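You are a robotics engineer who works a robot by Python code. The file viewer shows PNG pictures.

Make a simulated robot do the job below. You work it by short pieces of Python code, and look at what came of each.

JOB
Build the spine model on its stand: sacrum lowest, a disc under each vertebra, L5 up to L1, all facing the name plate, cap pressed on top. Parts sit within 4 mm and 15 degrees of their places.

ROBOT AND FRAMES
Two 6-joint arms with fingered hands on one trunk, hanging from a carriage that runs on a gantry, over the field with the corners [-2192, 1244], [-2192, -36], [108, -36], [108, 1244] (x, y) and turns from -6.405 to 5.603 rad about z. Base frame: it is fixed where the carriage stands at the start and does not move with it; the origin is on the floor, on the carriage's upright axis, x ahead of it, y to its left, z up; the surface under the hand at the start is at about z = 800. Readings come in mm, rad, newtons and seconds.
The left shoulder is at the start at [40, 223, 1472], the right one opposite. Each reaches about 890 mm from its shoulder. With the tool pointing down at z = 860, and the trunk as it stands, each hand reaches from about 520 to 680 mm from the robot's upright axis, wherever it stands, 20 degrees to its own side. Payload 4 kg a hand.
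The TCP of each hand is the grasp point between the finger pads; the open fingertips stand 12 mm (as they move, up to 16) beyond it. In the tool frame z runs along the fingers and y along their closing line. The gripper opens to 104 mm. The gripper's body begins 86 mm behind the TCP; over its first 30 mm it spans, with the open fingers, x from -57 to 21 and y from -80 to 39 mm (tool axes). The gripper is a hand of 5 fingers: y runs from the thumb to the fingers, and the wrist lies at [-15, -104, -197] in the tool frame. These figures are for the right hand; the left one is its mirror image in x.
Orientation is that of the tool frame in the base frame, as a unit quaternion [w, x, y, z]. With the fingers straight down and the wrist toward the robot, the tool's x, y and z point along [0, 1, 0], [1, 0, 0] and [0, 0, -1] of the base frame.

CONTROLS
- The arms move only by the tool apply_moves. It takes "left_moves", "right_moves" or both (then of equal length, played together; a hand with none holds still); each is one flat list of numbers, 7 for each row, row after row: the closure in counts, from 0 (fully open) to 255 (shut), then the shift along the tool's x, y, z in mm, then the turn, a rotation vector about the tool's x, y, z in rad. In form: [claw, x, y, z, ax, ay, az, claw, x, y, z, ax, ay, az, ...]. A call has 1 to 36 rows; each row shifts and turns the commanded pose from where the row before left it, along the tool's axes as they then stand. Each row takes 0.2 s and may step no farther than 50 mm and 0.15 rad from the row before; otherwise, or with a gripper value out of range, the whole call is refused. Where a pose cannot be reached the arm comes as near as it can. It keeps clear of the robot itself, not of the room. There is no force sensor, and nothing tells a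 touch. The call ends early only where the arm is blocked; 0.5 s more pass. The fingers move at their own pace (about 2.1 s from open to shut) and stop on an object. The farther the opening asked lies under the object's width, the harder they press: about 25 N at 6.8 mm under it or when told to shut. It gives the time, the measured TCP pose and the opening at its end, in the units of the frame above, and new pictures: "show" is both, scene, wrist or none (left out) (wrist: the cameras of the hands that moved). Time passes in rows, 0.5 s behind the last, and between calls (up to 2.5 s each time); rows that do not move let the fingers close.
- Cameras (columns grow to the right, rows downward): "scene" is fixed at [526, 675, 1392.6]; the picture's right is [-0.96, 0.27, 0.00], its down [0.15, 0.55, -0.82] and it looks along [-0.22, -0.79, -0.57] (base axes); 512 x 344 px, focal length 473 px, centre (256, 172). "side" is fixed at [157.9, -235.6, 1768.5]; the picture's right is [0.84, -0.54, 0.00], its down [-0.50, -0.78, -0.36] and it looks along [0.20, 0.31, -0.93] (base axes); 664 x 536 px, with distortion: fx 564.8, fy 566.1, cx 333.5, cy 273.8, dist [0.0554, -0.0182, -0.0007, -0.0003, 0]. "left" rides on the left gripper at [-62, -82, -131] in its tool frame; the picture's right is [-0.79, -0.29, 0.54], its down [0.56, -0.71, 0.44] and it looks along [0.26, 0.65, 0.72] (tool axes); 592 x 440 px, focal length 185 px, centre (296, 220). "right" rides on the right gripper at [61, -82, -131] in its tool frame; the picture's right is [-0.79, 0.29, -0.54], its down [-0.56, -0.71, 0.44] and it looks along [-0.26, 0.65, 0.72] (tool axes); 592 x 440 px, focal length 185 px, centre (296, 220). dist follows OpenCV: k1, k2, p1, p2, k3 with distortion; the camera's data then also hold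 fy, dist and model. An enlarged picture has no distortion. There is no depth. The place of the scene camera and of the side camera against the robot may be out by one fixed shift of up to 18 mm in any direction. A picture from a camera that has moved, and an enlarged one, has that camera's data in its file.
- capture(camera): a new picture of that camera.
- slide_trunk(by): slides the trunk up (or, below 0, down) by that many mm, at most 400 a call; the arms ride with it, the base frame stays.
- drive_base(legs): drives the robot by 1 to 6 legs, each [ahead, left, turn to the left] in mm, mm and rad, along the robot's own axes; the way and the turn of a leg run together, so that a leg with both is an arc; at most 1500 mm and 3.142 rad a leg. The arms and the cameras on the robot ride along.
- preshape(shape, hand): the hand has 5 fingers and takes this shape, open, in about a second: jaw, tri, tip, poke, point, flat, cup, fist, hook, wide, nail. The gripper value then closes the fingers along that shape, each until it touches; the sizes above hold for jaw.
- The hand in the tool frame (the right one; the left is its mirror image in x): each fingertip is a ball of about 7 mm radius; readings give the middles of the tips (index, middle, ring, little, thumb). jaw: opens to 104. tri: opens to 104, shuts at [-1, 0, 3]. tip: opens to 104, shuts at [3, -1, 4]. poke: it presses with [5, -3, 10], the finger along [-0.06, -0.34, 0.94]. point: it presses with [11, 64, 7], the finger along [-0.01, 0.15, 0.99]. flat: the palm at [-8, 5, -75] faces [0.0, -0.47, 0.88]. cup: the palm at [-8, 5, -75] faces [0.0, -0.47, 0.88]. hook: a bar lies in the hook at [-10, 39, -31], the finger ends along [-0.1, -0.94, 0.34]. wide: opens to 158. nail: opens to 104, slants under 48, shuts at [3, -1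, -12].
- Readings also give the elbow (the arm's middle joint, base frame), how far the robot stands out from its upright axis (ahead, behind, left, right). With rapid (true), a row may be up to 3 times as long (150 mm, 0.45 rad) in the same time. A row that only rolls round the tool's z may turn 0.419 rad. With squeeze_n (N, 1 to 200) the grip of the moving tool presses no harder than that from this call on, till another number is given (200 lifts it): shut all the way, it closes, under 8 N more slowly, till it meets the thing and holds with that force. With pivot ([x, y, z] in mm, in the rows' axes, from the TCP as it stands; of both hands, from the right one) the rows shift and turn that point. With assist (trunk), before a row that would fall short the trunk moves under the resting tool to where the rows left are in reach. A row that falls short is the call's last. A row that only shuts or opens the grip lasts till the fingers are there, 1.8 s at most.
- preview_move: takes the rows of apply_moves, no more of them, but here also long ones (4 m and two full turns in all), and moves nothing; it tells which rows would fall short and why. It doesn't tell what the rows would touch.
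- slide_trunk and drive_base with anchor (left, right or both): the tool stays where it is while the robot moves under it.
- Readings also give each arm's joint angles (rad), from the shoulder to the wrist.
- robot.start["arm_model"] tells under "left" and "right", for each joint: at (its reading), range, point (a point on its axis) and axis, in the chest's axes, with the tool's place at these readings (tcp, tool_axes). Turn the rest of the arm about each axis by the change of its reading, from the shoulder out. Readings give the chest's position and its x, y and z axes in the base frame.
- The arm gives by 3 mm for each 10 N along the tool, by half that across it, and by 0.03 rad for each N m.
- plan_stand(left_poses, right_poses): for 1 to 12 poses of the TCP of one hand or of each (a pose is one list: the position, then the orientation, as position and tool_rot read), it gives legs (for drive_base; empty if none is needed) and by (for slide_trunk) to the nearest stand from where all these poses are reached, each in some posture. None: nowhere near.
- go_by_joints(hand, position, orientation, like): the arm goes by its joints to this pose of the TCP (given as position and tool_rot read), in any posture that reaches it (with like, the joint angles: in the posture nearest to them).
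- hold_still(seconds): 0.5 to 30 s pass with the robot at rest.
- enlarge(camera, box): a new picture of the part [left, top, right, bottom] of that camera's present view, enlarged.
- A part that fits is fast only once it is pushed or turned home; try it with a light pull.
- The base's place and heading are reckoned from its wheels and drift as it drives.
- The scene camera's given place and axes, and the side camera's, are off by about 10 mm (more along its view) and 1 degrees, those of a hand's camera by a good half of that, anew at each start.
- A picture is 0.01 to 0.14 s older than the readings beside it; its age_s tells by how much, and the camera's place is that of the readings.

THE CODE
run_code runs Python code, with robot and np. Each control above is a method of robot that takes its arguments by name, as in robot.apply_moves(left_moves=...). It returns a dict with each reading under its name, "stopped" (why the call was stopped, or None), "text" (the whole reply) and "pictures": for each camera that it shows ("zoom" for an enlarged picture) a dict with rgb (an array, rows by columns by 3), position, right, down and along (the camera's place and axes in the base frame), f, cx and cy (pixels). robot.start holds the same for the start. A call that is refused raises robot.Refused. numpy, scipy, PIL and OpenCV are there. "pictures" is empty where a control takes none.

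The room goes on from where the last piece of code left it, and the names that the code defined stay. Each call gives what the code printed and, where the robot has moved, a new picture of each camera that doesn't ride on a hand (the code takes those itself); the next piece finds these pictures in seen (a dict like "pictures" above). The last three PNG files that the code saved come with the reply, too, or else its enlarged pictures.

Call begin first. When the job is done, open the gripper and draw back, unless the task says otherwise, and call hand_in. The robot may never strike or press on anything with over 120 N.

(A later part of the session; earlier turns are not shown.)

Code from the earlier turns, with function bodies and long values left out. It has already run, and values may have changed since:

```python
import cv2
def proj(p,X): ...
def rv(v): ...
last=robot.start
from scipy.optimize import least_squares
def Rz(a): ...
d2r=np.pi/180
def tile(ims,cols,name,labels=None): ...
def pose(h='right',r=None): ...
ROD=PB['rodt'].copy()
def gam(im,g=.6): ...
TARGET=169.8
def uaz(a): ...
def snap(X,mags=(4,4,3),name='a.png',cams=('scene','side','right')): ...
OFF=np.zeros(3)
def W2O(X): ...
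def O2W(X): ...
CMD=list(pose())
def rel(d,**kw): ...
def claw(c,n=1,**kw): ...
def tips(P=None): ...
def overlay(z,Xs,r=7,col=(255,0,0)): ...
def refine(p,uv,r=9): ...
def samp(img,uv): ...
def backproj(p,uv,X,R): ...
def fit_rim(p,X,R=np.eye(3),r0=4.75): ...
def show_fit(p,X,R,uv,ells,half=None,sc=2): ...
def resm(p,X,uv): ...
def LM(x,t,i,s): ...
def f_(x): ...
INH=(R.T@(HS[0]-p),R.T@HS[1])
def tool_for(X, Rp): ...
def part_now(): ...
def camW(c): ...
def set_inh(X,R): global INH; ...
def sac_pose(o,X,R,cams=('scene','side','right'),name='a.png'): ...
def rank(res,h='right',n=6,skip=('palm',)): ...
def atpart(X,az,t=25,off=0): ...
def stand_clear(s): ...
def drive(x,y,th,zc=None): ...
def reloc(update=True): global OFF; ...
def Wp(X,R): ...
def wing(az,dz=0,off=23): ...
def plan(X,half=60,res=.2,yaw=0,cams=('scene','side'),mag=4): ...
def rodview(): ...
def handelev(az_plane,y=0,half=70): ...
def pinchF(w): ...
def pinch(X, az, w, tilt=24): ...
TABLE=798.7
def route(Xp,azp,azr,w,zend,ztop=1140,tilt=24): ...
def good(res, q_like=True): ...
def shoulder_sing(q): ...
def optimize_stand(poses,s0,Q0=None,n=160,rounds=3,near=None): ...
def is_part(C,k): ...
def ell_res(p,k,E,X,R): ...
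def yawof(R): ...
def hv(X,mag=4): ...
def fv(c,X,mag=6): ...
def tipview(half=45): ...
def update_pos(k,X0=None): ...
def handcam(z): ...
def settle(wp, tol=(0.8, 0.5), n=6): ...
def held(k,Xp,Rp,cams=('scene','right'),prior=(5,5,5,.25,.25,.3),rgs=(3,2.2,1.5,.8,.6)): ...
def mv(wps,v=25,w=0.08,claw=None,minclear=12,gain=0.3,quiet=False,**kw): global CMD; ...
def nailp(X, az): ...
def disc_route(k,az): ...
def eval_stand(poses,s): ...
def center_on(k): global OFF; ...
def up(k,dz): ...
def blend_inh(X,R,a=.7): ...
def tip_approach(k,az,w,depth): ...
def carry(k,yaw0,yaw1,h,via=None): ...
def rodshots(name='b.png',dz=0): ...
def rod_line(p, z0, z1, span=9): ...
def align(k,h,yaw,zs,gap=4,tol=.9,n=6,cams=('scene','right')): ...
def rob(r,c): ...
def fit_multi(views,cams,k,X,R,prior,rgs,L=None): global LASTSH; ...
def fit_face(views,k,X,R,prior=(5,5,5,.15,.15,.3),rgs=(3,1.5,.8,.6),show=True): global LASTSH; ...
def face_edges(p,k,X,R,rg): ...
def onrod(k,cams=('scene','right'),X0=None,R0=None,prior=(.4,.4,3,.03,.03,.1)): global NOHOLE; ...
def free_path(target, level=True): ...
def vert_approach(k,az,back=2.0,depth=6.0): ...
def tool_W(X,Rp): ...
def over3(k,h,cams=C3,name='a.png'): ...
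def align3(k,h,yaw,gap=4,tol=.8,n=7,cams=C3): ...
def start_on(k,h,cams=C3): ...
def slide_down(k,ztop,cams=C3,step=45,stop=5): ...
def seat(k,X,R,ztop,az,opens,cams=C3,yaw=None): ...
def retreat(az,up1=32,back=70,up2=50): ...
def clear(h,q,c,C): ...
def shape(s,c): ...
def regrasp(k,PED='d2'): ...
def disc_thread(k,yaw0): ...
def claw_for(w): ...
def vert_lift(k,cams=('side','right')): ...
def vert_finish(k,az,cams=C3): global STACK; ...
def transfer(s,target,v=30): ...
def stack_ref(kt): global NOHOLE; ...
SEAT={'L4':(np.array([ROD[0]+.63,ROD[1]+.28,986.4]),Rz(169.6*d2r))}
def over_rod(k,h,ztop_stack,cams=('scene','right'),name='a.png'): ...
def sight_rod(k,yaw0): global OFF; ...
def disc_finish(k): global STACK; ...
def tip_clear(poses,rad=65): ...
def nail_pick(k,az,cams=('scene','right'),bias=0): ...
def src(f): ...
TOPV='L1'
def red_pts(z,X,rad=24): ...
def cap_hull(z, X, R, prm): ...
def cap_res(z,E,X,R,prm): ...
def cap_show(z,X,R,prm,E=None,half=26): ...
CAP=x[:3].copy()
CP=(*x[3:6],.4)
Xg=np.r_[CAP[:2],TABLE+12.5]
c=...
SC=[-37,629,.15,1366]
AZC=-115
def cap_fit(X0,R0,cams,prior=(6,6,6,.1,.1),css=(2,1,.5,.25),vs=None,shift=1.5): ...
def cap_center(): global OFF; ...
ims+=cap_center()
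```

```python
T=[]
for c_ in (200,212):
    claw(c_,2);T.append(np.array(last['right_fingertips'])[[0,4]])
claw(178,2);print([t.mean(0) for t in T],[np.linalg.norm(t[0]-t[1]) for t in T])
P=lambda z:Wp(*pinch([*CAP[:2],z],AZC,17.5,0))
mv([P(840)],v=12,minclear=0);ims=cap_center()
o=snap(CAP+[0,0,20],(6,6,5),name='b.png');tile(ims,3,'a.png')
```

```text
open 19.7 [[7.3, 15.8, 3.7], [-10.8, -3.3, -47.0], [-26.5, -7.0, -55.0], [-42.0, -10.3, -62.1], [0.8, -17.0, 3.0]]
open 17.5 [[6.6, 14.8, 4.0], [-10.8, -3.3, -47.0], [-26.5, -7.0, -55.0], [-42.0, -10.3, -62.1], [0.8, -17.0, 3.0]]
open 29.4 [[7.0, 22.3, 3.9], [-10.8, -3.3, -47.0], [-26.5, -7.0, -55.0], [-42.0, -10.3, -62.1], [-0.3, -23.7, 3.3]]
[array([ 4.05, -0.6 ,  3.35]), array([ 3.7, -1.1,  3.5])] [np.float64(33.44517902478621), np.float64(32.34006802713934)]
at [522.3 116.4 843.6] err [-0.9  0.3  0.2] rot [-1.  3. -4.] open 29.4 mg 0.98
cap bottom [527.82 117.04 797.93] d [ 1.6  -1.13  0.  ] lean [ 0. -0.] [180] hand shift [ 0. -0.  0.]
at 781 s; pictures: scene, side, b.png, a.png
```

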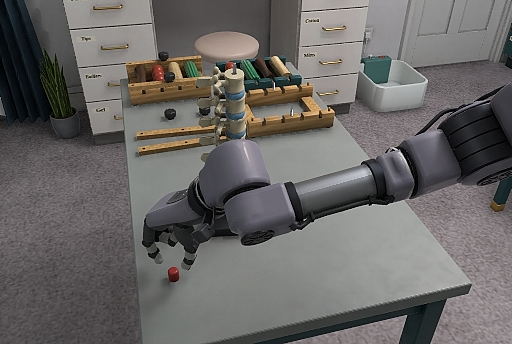

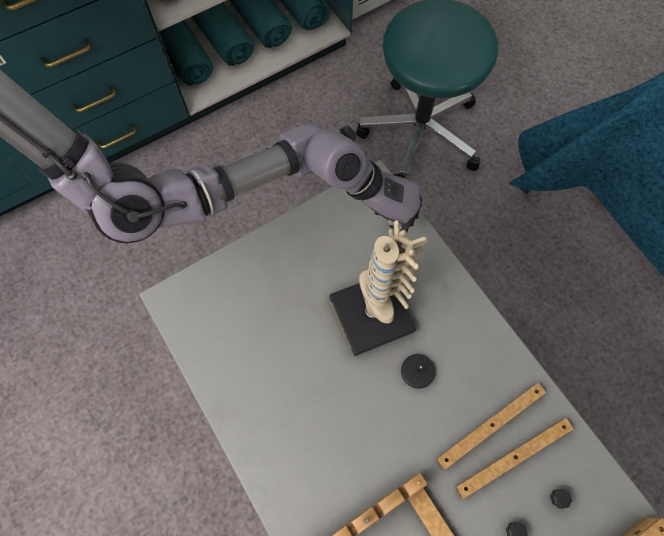

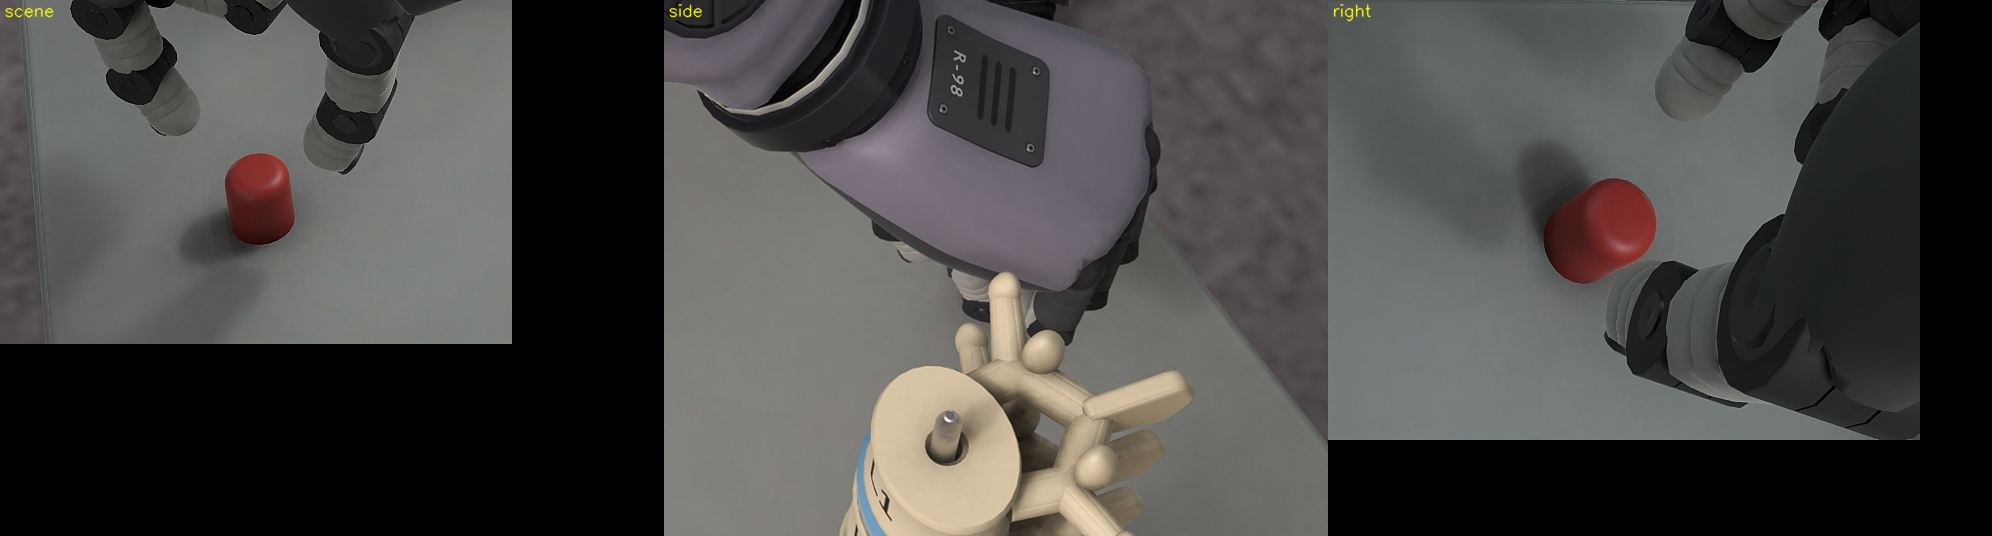

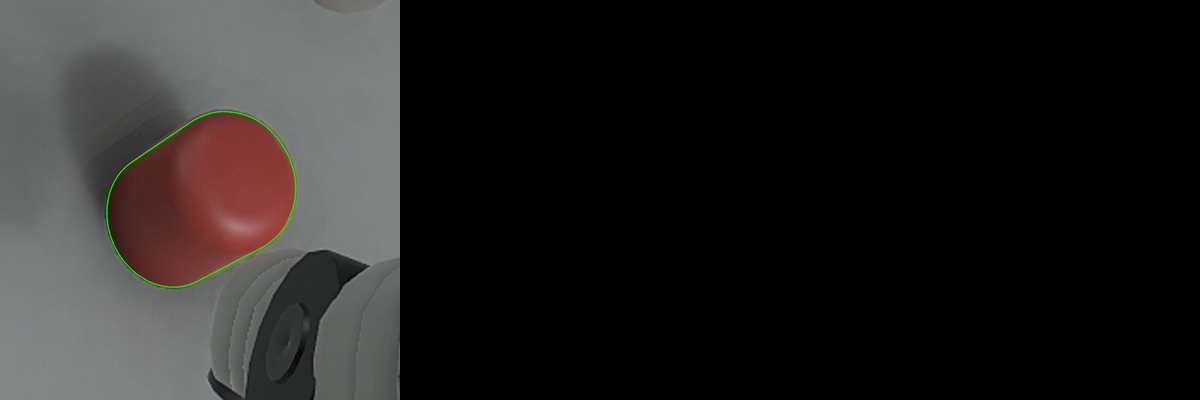

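```python
mv([P(826)],v=6,minclear=0);ims=cap_center()
mv([P(TABLE+13)],v=4,minclear=0);ims+=cap_center()
def cap_vs_pinch():
    X,R,ims,_=cap_fit(CAP,np.eye(3),('right',),prior=(8,8,.01,.001,.001),shift=.001)
    p,Rt=pose();m,F=pinchF(17.5);e=(Rt@F).T@(W2O(X)-(p+Rt@m));print('cap bottom in pinch frame',e);return e,ims
e,im=cap_vs_pinch()
vs=[fv('scene',CAP+[0,0,10]),hv(CAP+[0,0,10],5)]
tp=np.array([O2W(t) for t in tips(pose())[[0,4]]])
tile([overlay(z,tp,7,(0,255,0)) for z in vs],2,'b.png')
```

```text
at [523.9 115.6 830.1] err [-0.5  0.4  0.7] rot [-2.  1. -4.] open 29.4 mg 0.95
cap bottom [526.52 118.38 797.93] d [0.31 0.21 0.  ] lean [-0. -0.] [187] hand shift [0. 0. 0.]
at [523.8 114.4 816.5] err [-0.9 -1.   1.4] rot [-2.  1. -4.] open 29.4 mg 0.93
cap bottom [526.64 119.07 797.93] d [0.43 0.9  0.  ] lean [-0. -0.] [170] hand shift [0. 0. 0.]
cap bottom [526.31 118.35 797.93] d [0.09 0.18 0.  ] lean [-0. -0.] [169] hand shift [0. 0. 0.]
cap bottom in pinch frame [ 2.27  0.38 15.12]
at 784 s; pictures: scene, side, b.png
```

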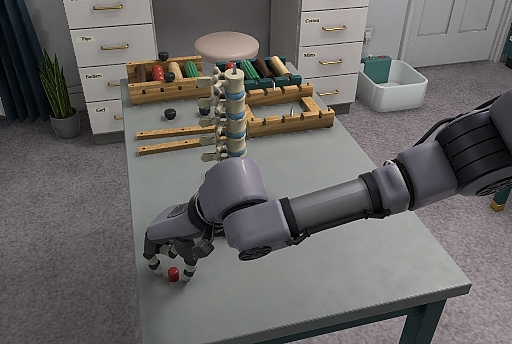

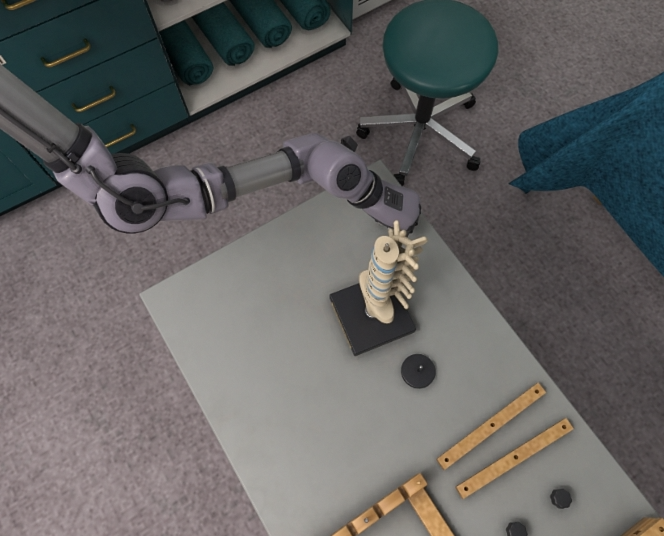

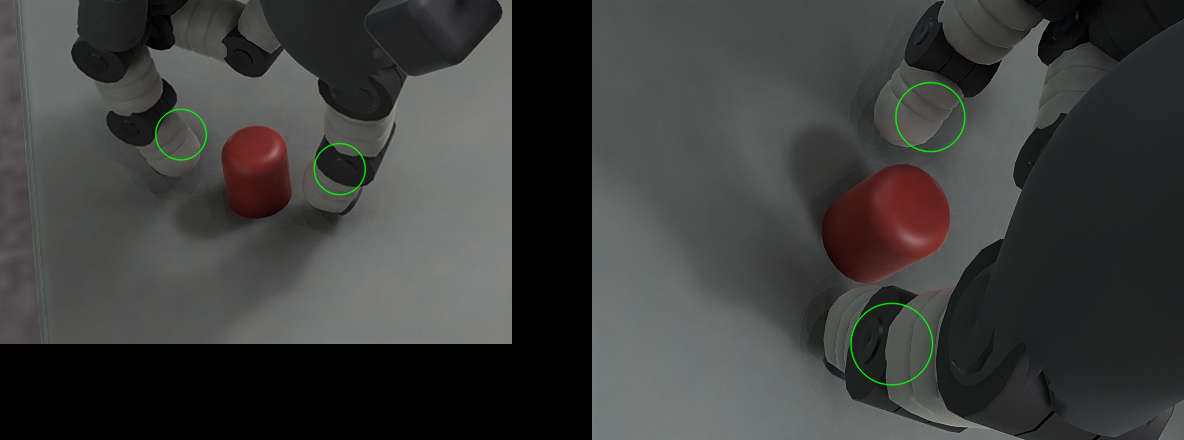

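```python
def tipview(z,X,half=16,dX=()):
    u,v=proj(z,X);sc=z['f']/((X-z['position'])@z['along']);k=240/(half*sc)
    M=np.array([[k,0,240-k*(u-.5)-.5],[0,k,240-k*(v-.5)-.5]]);im=gam(cv2.warpAffine(z['rgb'],M,(480,480),flags=cv2.INTER_CUBIC),.7).copy()
    for d,col in dX:
        a=np.linspace(0,2*np.pi,40);n=X+d-z['position'];n/=np.linalg.norm(n);e1=np.cross(n,[0,0,1.]);e1/=np.linalg.norm(e1);e2=np.cross(n,e1)
        uv=(proj(z,X+d+7*(np.outer(np.cos(a),e1)+np.outer(np.sin(a),e2)))-[u,v])*k+239.5
        for q in uv: cv2.circle(im,tuple(np.round(q).astype(int).tolist()),1,col,-1)
    return im
Rt=pose()[1]
dX=[(np.zeros(3),(0,255,0)),(Rt@[0,0,3.],(255,255,0)),(Rt@[2.3,0,3.],(0,200,255))]
tile([tipview(z,t,dX=dX) for z in vs for t in tp],4,'a.png');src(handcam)
```

```text
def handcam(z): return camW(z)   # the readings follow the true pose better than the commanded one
at 784 s; pictures: a.png
```

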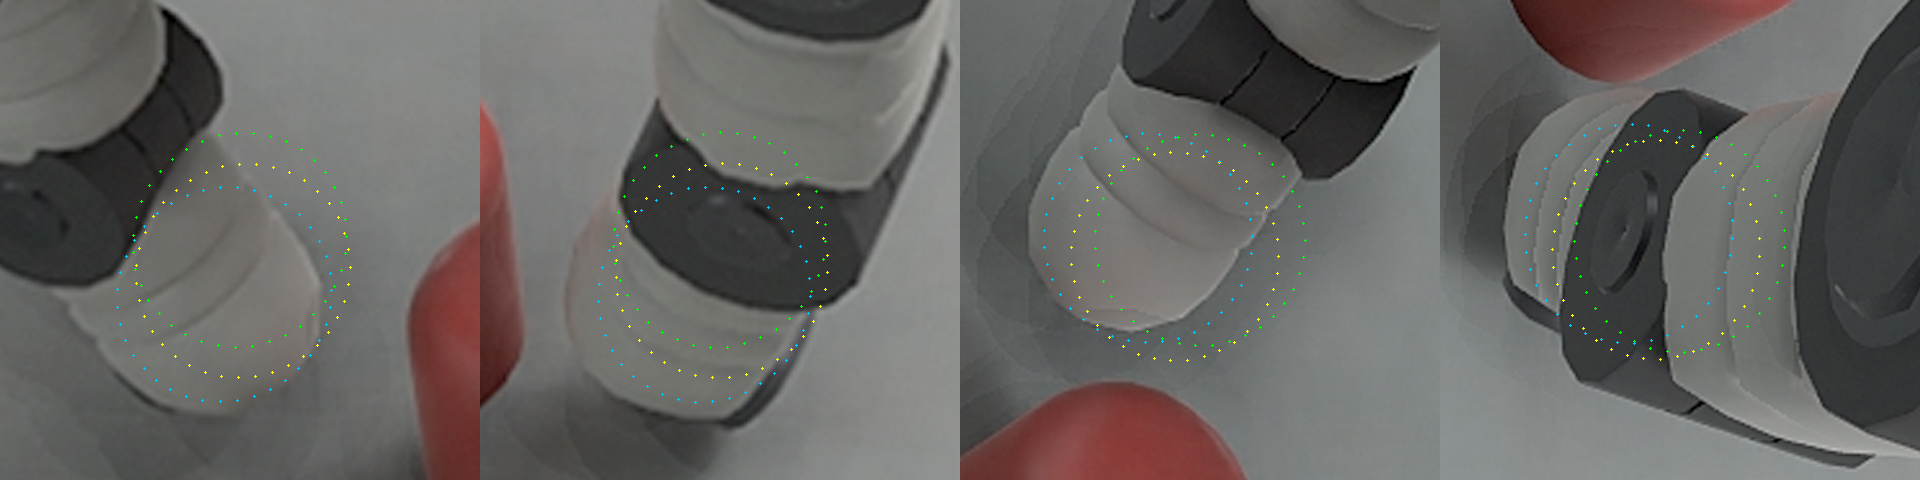

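```python
TOFF=np.array([3.,1,3.3])
claw(255,2,squeeze_n=6)
C2=('scene','right')
X,R,ims,_=cap_fit(CAP,np.eye(3),C2,prior=(4,4,2,.1,.1));set_inh(X,R)
claw(255,1,squeeze_n=12)
rel([0,0,6],v=3,minclear=0,gain=0,quiet=True);rel([0,0,30],v=8,minclear=0,gain=0,quiet=True)
X,R,ims2,_=cap_fit(*part_now(),C2,prior=(4,4,3,.15,.15));blend_inh(X,R);tile(ims+ims2,4,'a.png');print(INH[0],last['right_opening'])
o=snap(X+[0,0,20],(6,6,5),name='b.png')
```

```text
open 14.2 [[5.5, 11.2, 3.7], [-9.7, -2.7, -54.9], [-25.7, -6.7, -62.4], [-42.6, -9.9, -67.0], [-0.8, -16.0, 3.0]]
cap bottom [525.02 118.4  799.6 ] d [-1.19  0.23  1.67] lean [-1.7  0.3] [146, 124] hand shift [-0.3  0.2  0.5]
open 11.9 [[5.5, 11.2, 3.7], [-9.9, -1.8, -57.4], [-26.8, -4.8, -65.0], [-43.7, -6.1, -69.8], [-0.7, -14.9, 2.6]]
cap bottom [524.51 117.49 834.91] d [-0.51 -0.91 -0.7 ] lean [-0.2  0.4] [148, 120] hand shift [-1.1 -0.4  0.4]
[ 3.55 -2.04 16.4 ] 13.3
at 788 s; pictures: scene, side, a.png, b.png
```

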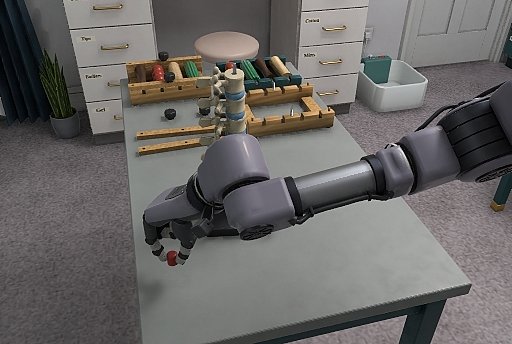

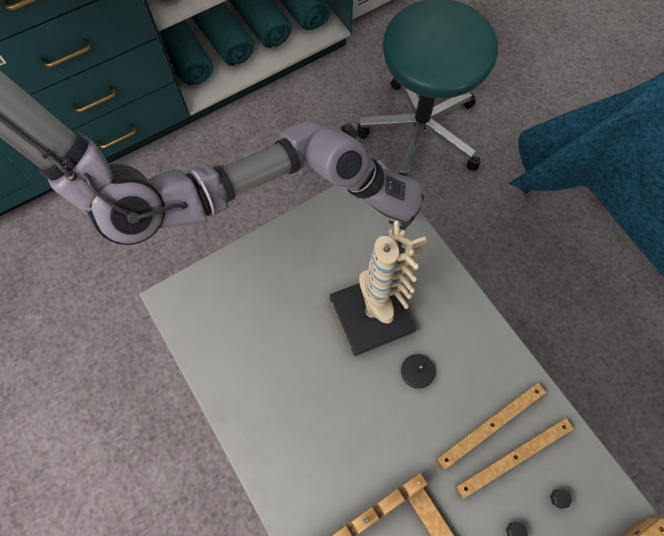

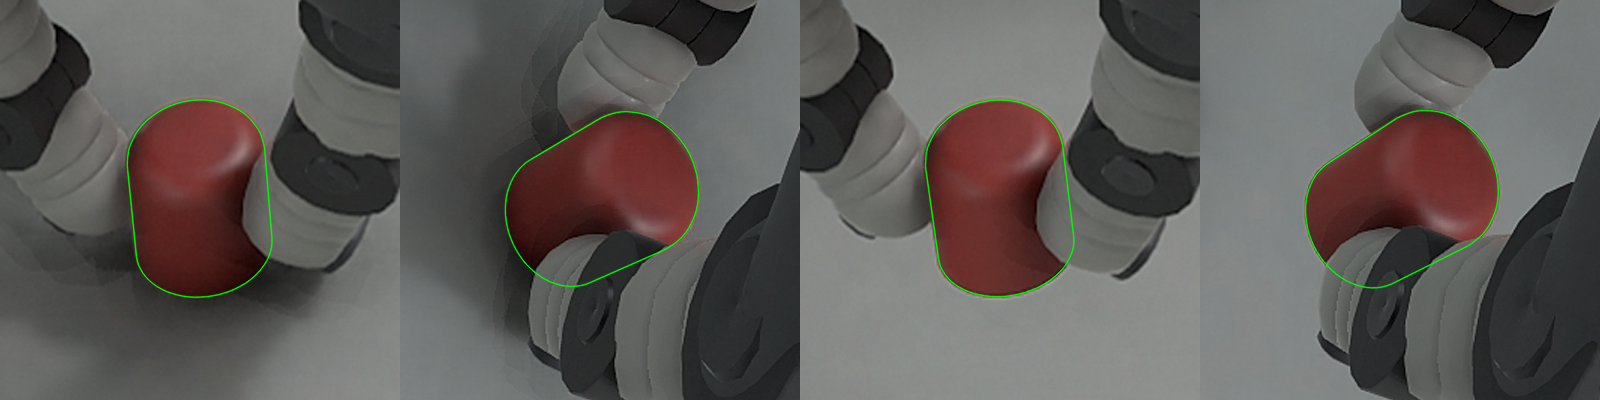

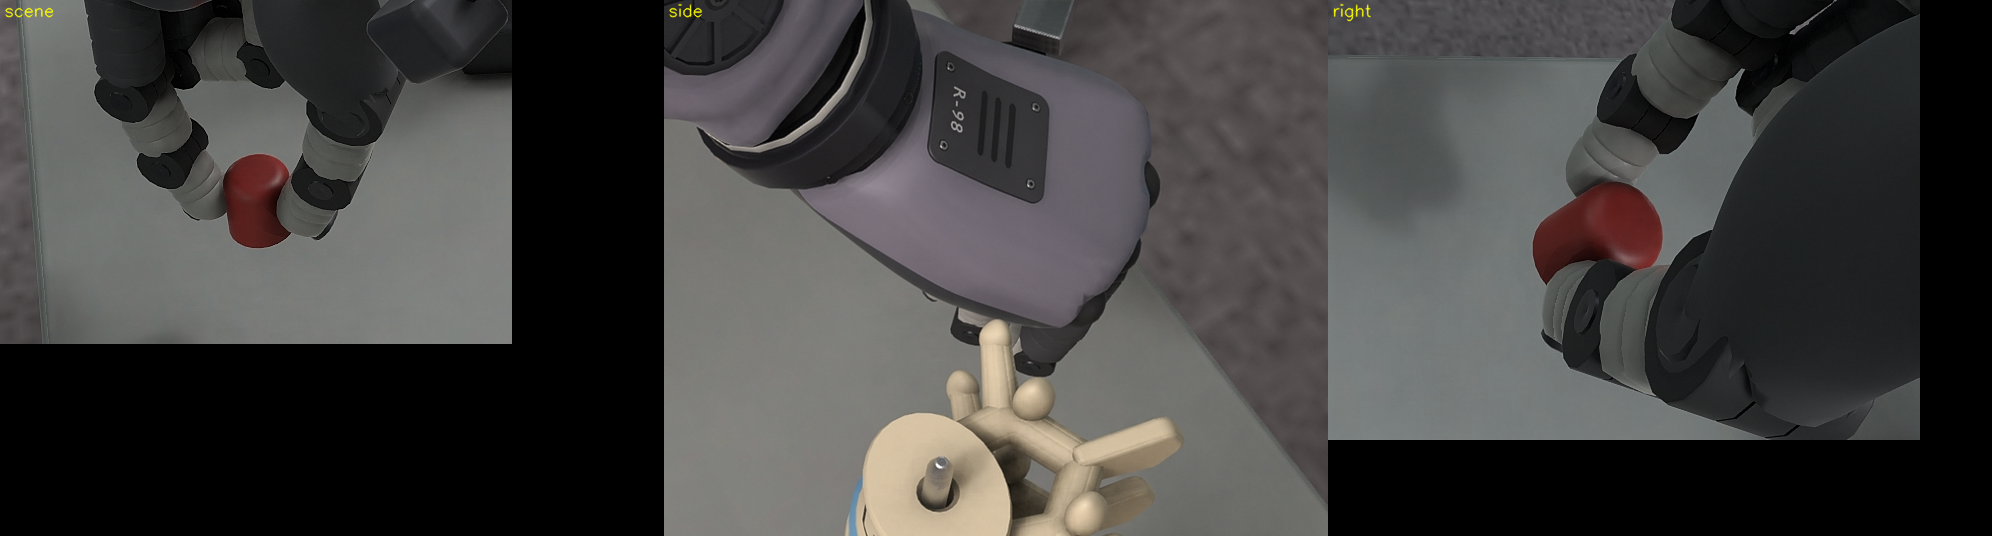

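```python
RC=Rz(14.8*d2r);ST2=[-173,594,-.11,1451]
rel([0,0,150],v=20,minclear=0,quiet=True)
transfer(ST2,tool_W(ROD+[0,0,75],RC),v=22)
mv([tool_for(ROD+[0,0,22]+30*uaz(TARGET-270),RC)],v=12,minclear=0)
pr=hv(ROD-[0,0,10],4);o2,L2,n_,im2=stack_ref(TOPV);print('stack offset %.1f n %d'%(o2,n_),L2)
X,R,ims,_=cap_fit(*part_now(),C2,prior=(8,8,4,.15,.15),css=(4,2,1,.5,.25));tile(ims+[im2,pr['rgb']],4,'a.png');print(last['right_opening'])
```

```text
stand [-173.9   594.5    -0.11 1452.6 ] clear 65 tcp [ 390.2  -12.7 1203.9]
no landmark
at [ 383.3  -42.6 1149.8] err [-0.   1.3  0.3] rot [-0. -3. -2.] open 12.5 mg 0.59
stack offset 0.7 n 90 [-0.71 -0.71  0.  ]
cap bottom [ 382.67  -44.95 1133.13] d [ 0.35 -4.39 -0.08] lean [ 1.2 -3.6] [104, 110] hand shift [ 0.2  2.1 -1.8]
12.5
at 799 s; pictures: scene, side
```

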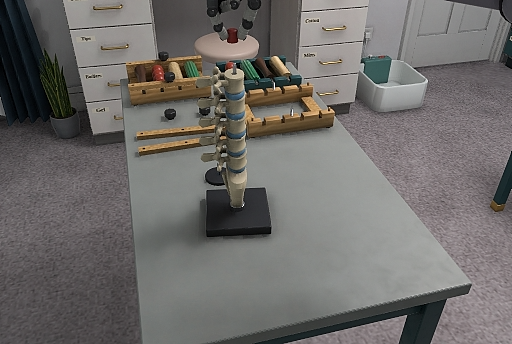

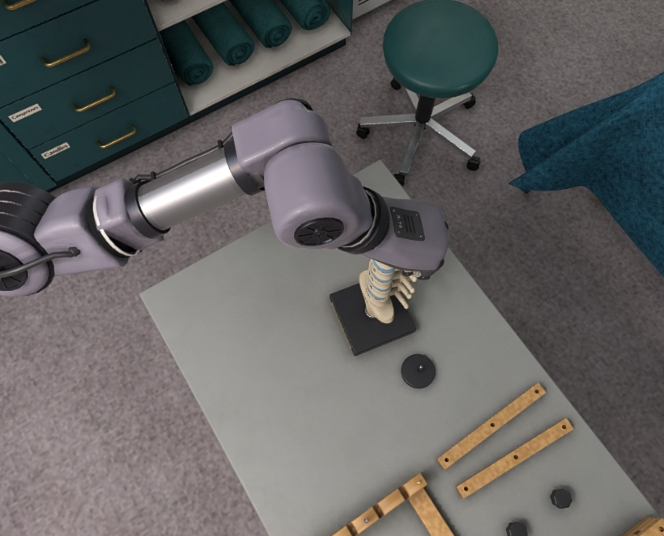

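```python
tile(ims+[im2],3,'a.png');tile([pr['rgb'],fv('scene',ROD+[0,-15,15])['rgb']],2,'b.png')
```

```text
at 799 s; pictures: a.png, b.png
```

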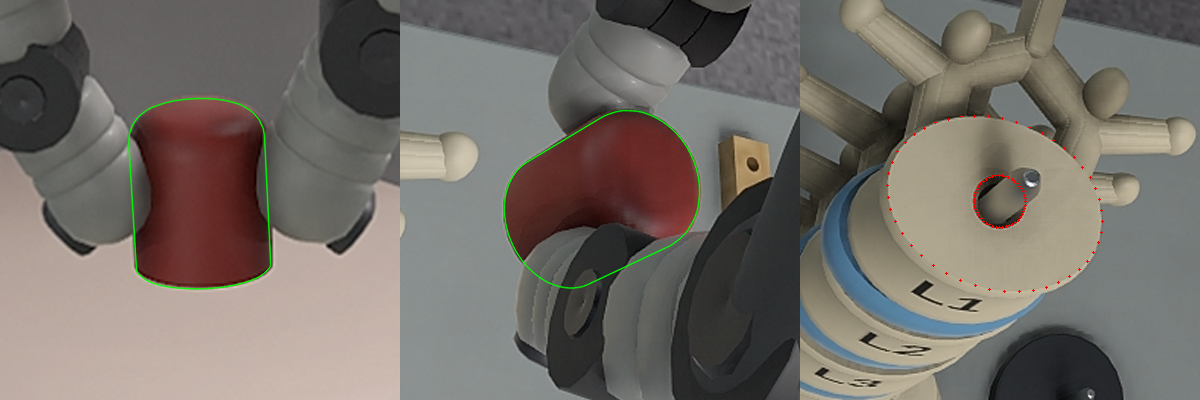

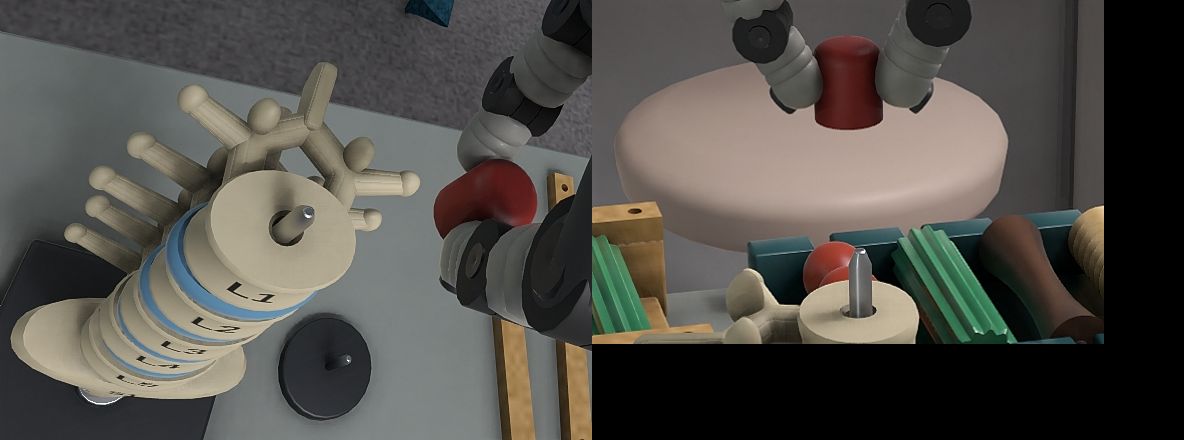

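```python
from scipy.ndimage import map_coordinates
def cap_edges(z,X,R,prm,rg):
    V,eq=cap_hull(z,X,R,prm);sc=z['f']/((X-z['position'])@z['along'])
    Vc=np.r_[V,V[:1]];s=np.r_[0,np.cumsum(np.linalg.norm(np.diff(Vc,axis=0),axis=1))];t=np.linspace(0,s[-1],120,endpoint=False)
    P=np.c_[np.interp(t,s,Vc[:,0]),np.interp(t,s,Vc[:,1])];T=np.roll(P,-1,0)-np.roll(P,1,0);N=np.c_[T[:,1],-T[:,0]];N/=np.linalg.norm(N,axis=1)[:,None]
    if ((P-P.mean(0))*N).sum()<0: N=-N
    d=np.arange(-rg-.7,rg+.71,.05);Q=P[:,None]+N[:,None]*d[None,:,None]*sc
    C=np.stack([map_coordinates(z['rgb'][...,i].astype(float),[Q[...,1]-.5,Q[...,0]-.5],order=1,mode='nearest') for i in range(3)],-1)
    red=(C[...,0]-(C[...,1]+C[...,2])/2)/(C.sum(-1)+25);out=[]
    for i in range(len(P)):
        k=np.where((red[i,:-1]>.15)&(red[i,1:]<=.15))[0];k=k[(k>=14)&(k<len(d)-14)]
        if not len(k): continue
        j=k[np.abs(d[k]).argmin()];a,b=C[i,j-14:j-8].mean(0),C[i,j+9:j+15].mean(0)
        if red[i,j+9:j+15].mean()>.12 or red[i,j-14:j-8].mean()<.17: continue
        w=(C[i,j-10:j+11]-a)@(b-a)/((b-a)@(b-a));kk=np.where((w[:-1]<.5)&(w[1:]>=.5))[0]
        if len(kk): m=kk[np.abs(kk-10).argmin()];out.append(P[i]+N[i]*sc*(d[j-10+m]+.05*(.5-w[m])/(w[m+1]-w[m])))
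    return np.array(out).reshape(-1,2)
# size from the two pictures taken just before the grasp (cap upright on the table)
x=np.r_[CAP,CP[:3],0,0]
for rg in (1.5,.8,.5):
    sh=lambda i,x: np.r_[x[6:8],0] if i==1 else np.zeros(3)
    Es=[cap_edges(z,x[:3]+sh(i,x),np.eye(3),(*x[3:6],.4),rg) for i,z in enumerate(vs)]
    f=lambda x: np.r_[rob(np.concatenate([cap_res(z,E,x[:3]+sh(i,x),np.eye(3),(*x[3:6],.4)) for i,(z,E) in enumerate(zip(vs,Es))]),.2),x[6:8]*.05,(x[2]-TABLE)*.3]
    s=least_squares(f,x);x=s.x
print(x,[len(E) for E in Es],np.sqrt((s.fun**2).mean()));CP=(*x[3:6],.4)
def cap_fit2(X0,R0,vs,prior=(4,4,4,.1,.1),rgs=(3,1.5,.8,.5)):
    # each view gets its own shift; the lean is shared
    n=len(vs);x=np.zeros(2+3*n);c0=X0+R0[:,2]*10;pr=np.r_[prior[3:],np.tile(prior[:3],n)]
    Rr=lambda x: rv(np.r_[x[:2],0])@R0
    Xx=lambda i,x: c0+x[2+3*i:5+3*i]-Rr(x)[:,2]*10
    for rg in rgs:
        Es=[cap_edges(z,Xx(i,x),Rr(x),CP,rg) for i,z in enumerate(vs)]
        f=lambda x: np.r_[rob(np.concatenate([cap_res(z,E,Xx(i,x),Rr(x),CP) for i,(z,E) in enumerate(zip(vs,Es)) if len(E)]),max(.12,rg*.2)),x/pr*.4]
        x=least_squares(f,x,x_scale=np.r_[.05,.05,np.ones(3*n)]).x
    R=Rr(x);Xs=[Xx(i,x) for i in range(n)]
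    return Xs,R,[int((np.abs(cap_res(z,E,X,R,CP))<.2).sum()) if len(E) else 0 for z,E,X in zip(vs,Es,Xs)],[cap_show(z,X,R,CP) for z,X in zip(vs,Xs)]
def over_cap(name='a.png',ref=True):
    Xp,Rp=part_now();off,L,n_,im=stack_ref(TOPV) if ref else (0,np.zeros(3),99,None)
    if n_<15 or abs(off)>4: print('no stack reference',off,n_);off=0
    c0=Xp+[0,0,10];z=hv(c0,5);z['position']=z['position']-off*L;V=[fv('scene',c0),z]
    Xs,R,inl,ims=cap_fit2(Xp,Rp,V);A=[];b=[]
    for i,(p,X1) in enumerate(zip(V,Xs)):
        v=X1-p['position'];v/=np.linalg.norm(v);l=np.cross(v,[0,0,1.]);l/=np.linalg.norm(l);u=np.cross(l,v);w=1 if i==0 else .1
        A+=[l,u*w];b+=[l@X1,u@X1*w]
    X=np.linalg.lstsq(np.array(A),np.array(b),rcond=None)[0]
    print('cap bottom-rod',X-ROD,'lean',(R[:2,2]/d2r).round(1),inl,'vs hand',(X-Xp).round(1),'| ref %.1f n %d'%(off,n_))
    if name: tile(ims+([im] if ref else []),3,name)
    return X,R,X-ROD
X,R,e=over_cap()
```

```text
[526.28 119.27 799.11   8.82  20.19   3.42  -0.23  -0.11] [120, 120] 0.0633765285961433
cap bottom-rod [ -4.51 -30.84  23.2 ] lean [ 1.  -2.4] [65, 82] vs hand [ 0.8 -1.7  1.1] | ref 0.7 n 93
at 799 s; pictures: a.png
```

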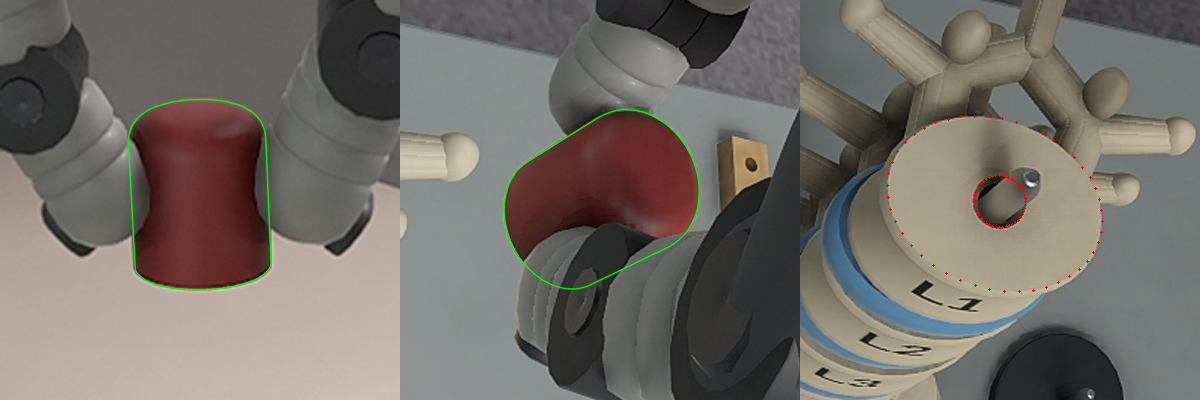

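```python
blend_inh(X,R,.8)
mv([tool_for(ROD+[0,0,22],RC),tool_for(ROD+[0,0,10],RC)],v=8,minclear=-15)
for i in range(7):
    X,R,e=over_cap()
    if np.hypot(*e[:2])<.6 and abs(e[2]-4)<2.5 and np.hypot(*R[:2,2])<1.3*d2r: blend_inh(X,R,.3);print('aligned');break
    blend_inh(X,R,.6);mv([tool_for(ROD+[0,0,4],RC)],v=3,gain=0,quiet=True,minclear=-15)
tile([hv(ROD,5)['rgb'],fv('scene',ROD)['rgb']],2,'b.png')
```

```text
at [ 388.5  -11.6 1136.9] err [0.7 0.9 0.2] rot [ 7.  0. -3.] open 12.8 mg 0.7
cap bottom-rod [ 0.38 -0.05 10.23] lean [0.7 0.1] [74, 79] vs hand [ 0.2 -0.3  0.2] | ref 0.8 n 72
cap bottom-rod [ 0.44 -1.42  4.24] lean [0.  1.1] [60, 79] vs hand [ 0.4 -1.4  0.2] | ref 0.1 n 67
cap bottom-rod [-0.42  0.24  3.95] lean [-0.1  0.4] [64, 70] vs hand [-0.4  0.2 -0. ] | ref 1.7 n 67
aligned
at 802 s; pictures: scene, side, a.png, b.png
```

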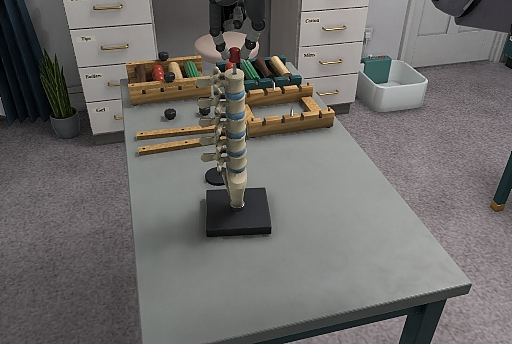

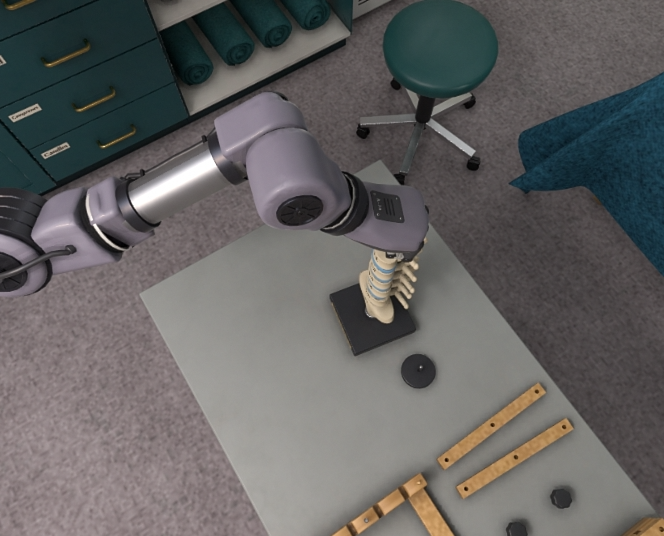

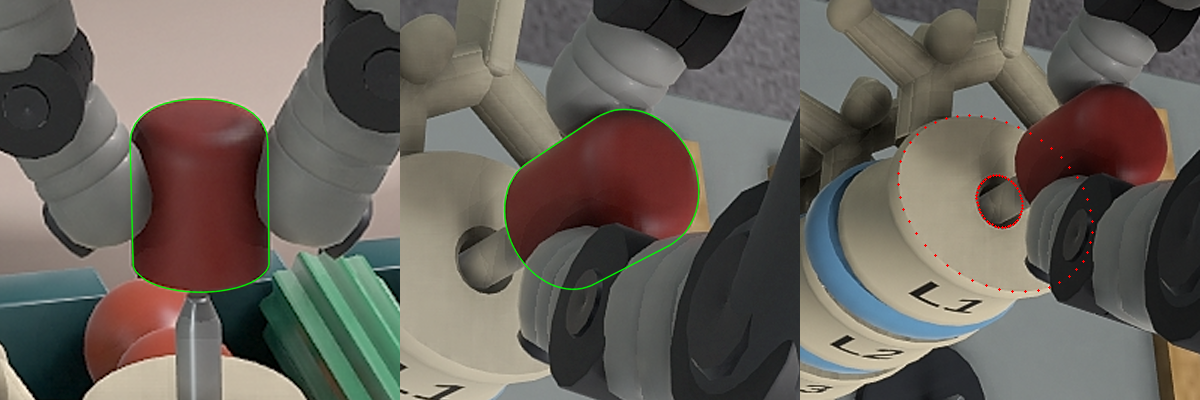

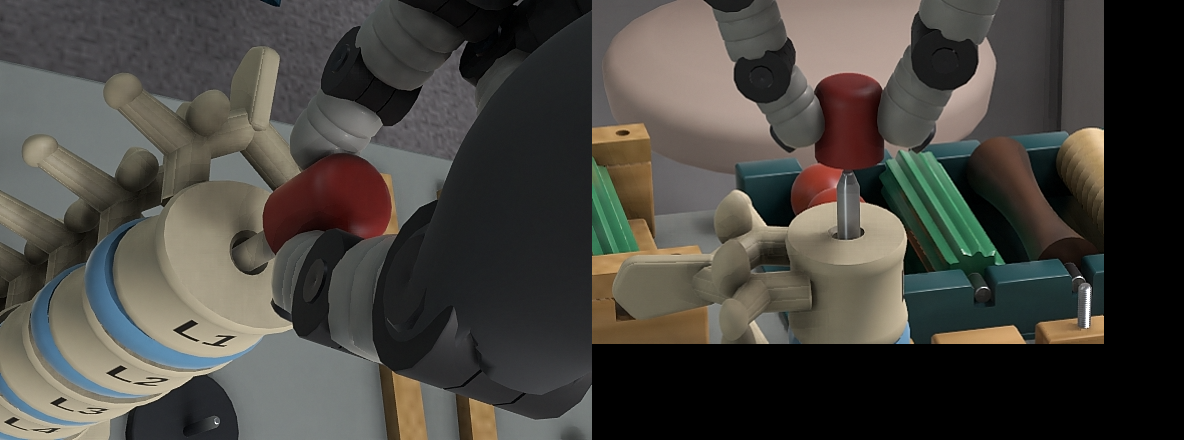

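```python
allims=[]
for dz in (-8,-5):
    rel([0,0,dz],v=1.5,gain=0,minclear=-25)
    X,R,e=over_cap();allims.append(fv('scene',ROD)['rgb'])
    lag=X[2]-part_now()[0][2]
    if lag>2 or np.hypot(*R[:2,2])>4*d2r: print('stop: lag',lag);break
tile(allims,3,'b.png')
```

```text
at [ 387.   -13.1 1122.8] err [-0.3 -1.4  0.4] rot [-3. -1. -5.] open 12.8 mg 0.75
cap bottom-rod [ 0.28 -0.49 -3.88] lean [-0.5  0. ] [50, 73] vs hand [ 0.4 -0.6  0.1] | ref 1.3 n 49
at [ 386.3  -11.8 1117. ] err [-1.  -0.1 -0.4] rot [-3. -4. -2.] open 12.8 mg 0.77
no stack reference 1.1041633409967142 13
cap bottom-rod [-0.44 -1.74 -9.89] lean [-1. -0.] [64, 68] vs hand [-0.3 -1.8 -0.9] | ref 0.0 n 13
at 805 s; pictures: scene, side, a.png, b.png
```

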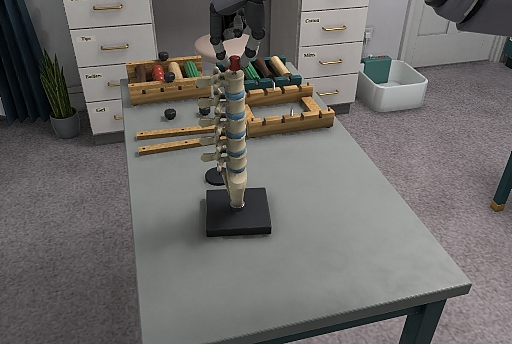

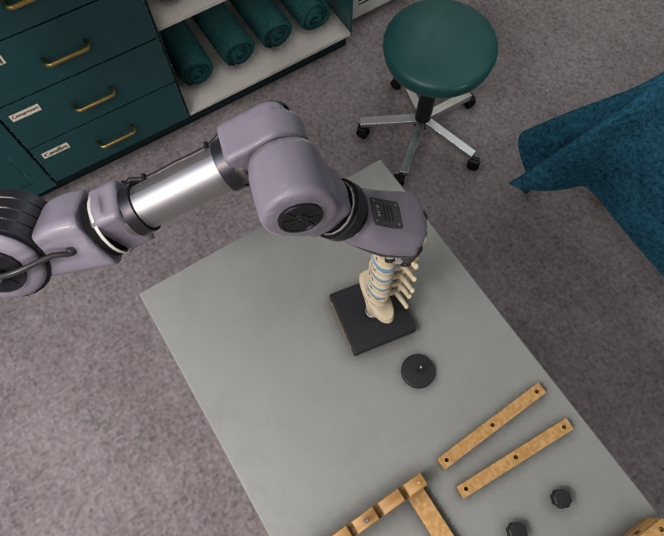

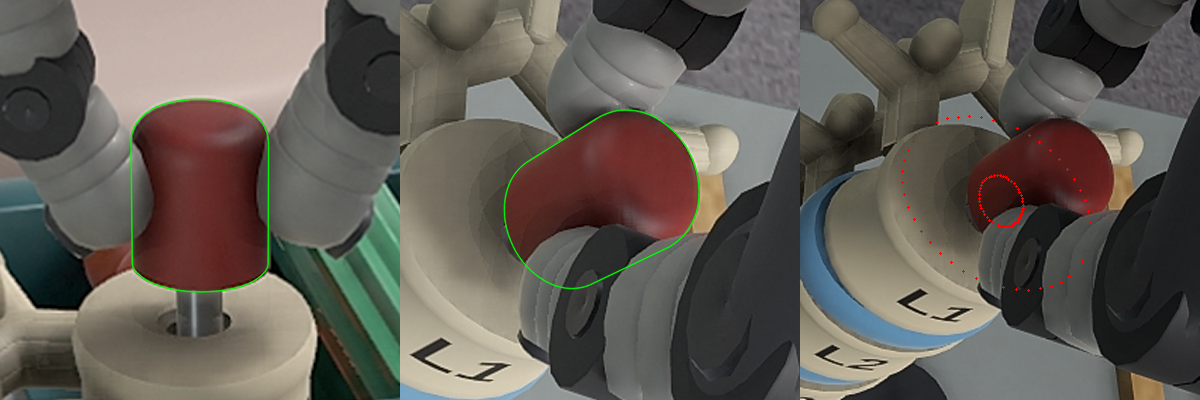

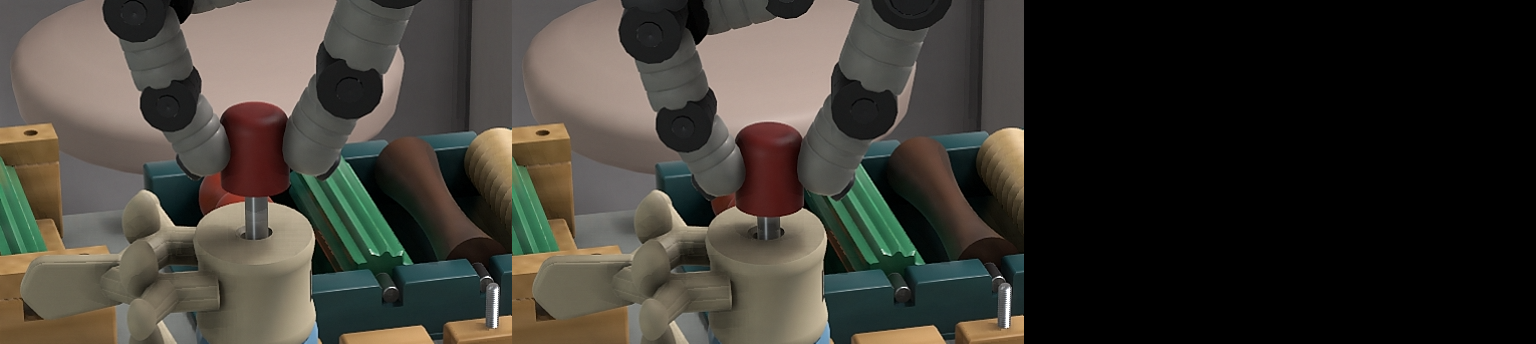

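```python
def cap_z(z0,cams=('scene',)):
    X0=np.r_[ROD[:2],z0];V=[fv(c,X0+[0,0,10]) for c in cams]
    Xs,R,inl,ims=cap_fit2(X0,np.eye(3),V,prior=(.3,.05,4,.02,.05))
    p=V[0];v=Xs[0]-p['position'];t=((ROD-p['position'])[:2]@v[:2])/(v[:2]@v[:2]);X=p['position']+t*v
    print('cap bottom z %.2f gap to L1 %.2f side %.2f lean x %.1f'%(X[2],X[2]-SEAT['L1'][0][2],X[0]-ROD[0],R[0,2]/d2r),inl,'| commanded %.1f'%part_now()[0][2],'hand err',(pose()[0]-CMD[0]).round(1),'open',last['right_opening'])
    return X[2],ims[0]
zc_,im=cap_z(ROD[2]-10);ims=[im]
for i in range(4):
    rel([0,0,-2],v=1,gain=0,minclear=-25,quiet=True)
    zc_,im=cap_z(zc_-1.5);ims.append(im)
    if zc_-part_now()[0][2]>2.5: break
tile(ims,5,'a.png')
```

```text
cap bottom z 1102.00 gap to L1 7.70 side 0.11 lean x -1.6 [66] | commanded 1102.1 hand err [-1.  -0.1 -0.4] open 12.8
cap bottom z 1100.11 gap to L1 5.81 side -0.05 lean x -0.3 [64] | commanded 1100.1 hand err [-0.9 -0.7 -0.1] open 12.9
cap bottom z 1098.92 gap to L1 4.62 side -0.07 lean x -0.2 [65] | commanded 1098.1 hand err [ 0.  -0.7  1.3] open 12.9
cap bottom z 1096.50 gap to L1 2.20 side 0.02 lean x 0.1 [60] | commanded 1096.1 hand err [-0.2 -1.7  0.1] open 12.9
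cap bottom z 1095.91 gap to L1 1.61 side 0.11 lean x -0.4 [67] | commanded 1094.1 hand err [-1.2 -1.7  2.1] open 12.9
at 808 s; pictures: scene, side, a.png
```

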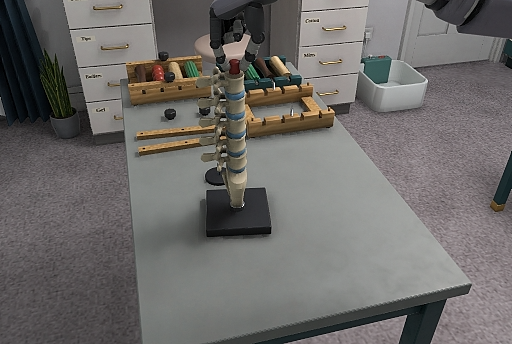

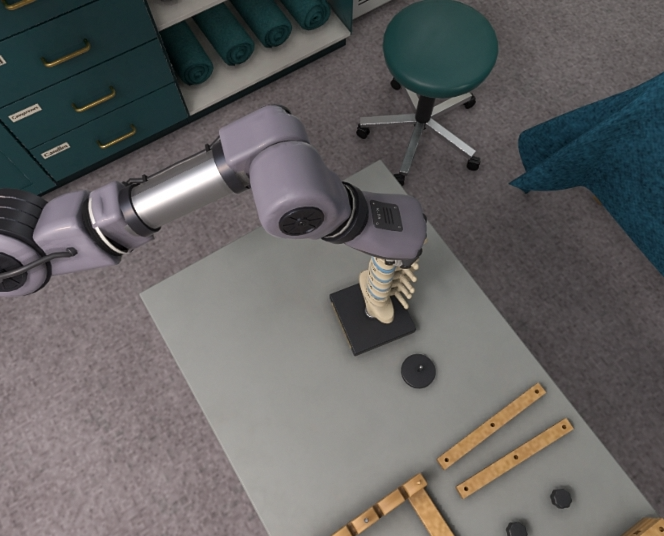

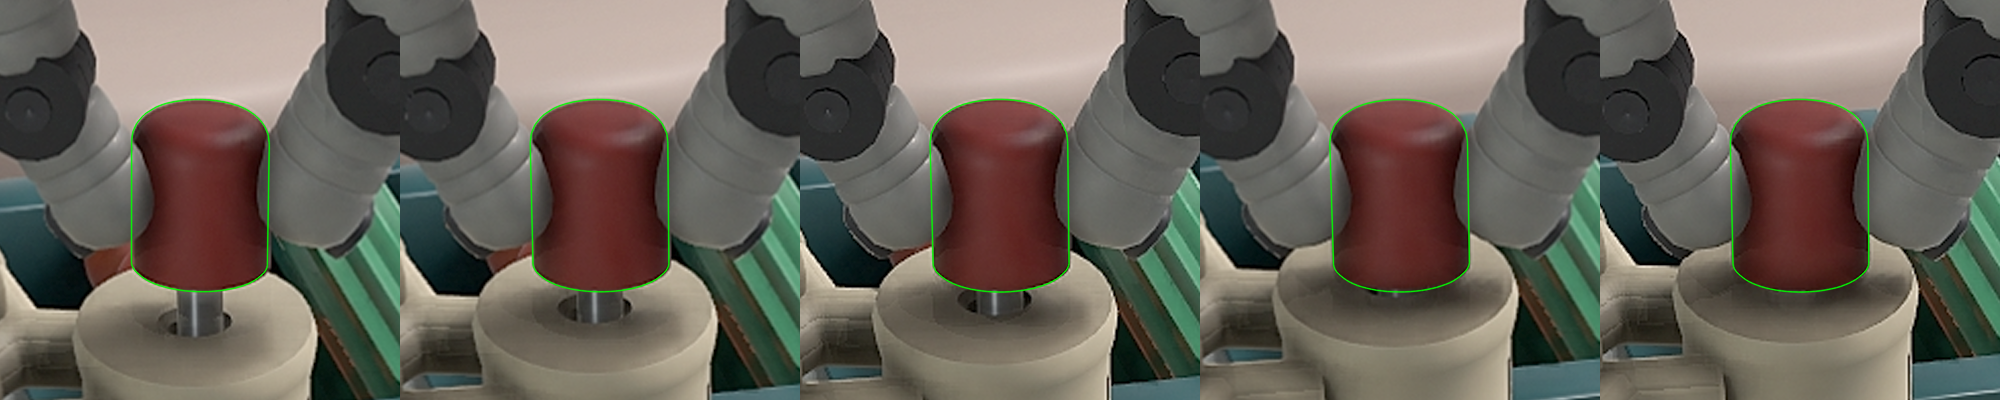

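```python
claw(255,1,squeeze_n=22);ims=[]
for i in range(3):
    rel([0,0,-1.8],v=1,gain=0,minclear=-25,quiet=True)
    zc_,im=cap_z(zc_);ims.append(im)
tile(ims,5,'a.png');print(last['right_fingertips'])
o=snap(ROD+[0,0,-15],(6,3,4),name='b.png')
```

```text
open 11.2 [[6.4, 10.0, 4.1], [-9.5, -2.8, -59.1], [-26.8, -4.8, -65.0], [-42.6, -7.2, -71.3], [0.2, -14.1, 2.2]]
cap bottom z 1095.93 gap to L1 1.63 side 0.08 lean x 0.1 [57] | commanded 1092.3 hand err [-0.4  0.7  2.6] open 10.5
cap bottom z 1096.57 gap to L1 2.27 side 0.46 lean x -0.8 [49] | commanded 1090.5 hand err [ 1.5 -0.7  4.6] open 9.7
cap bottom z 1096.39 gap to L1 2.09 side 0.68 lean x -1.3 [47] | commanded 1088.7 hand err [ 2.  -0.6  6.1] open 10.4
[[7.2, 7.9, 3.2], [-9.5, -2.8, -59.1], [-27.9, -5.0, -66.0], [-42.6, -7.2, -71.3], [-2.1, -14.2, 2.2]]
at 811 s; pictures: scene, side, a.png, b.png
```

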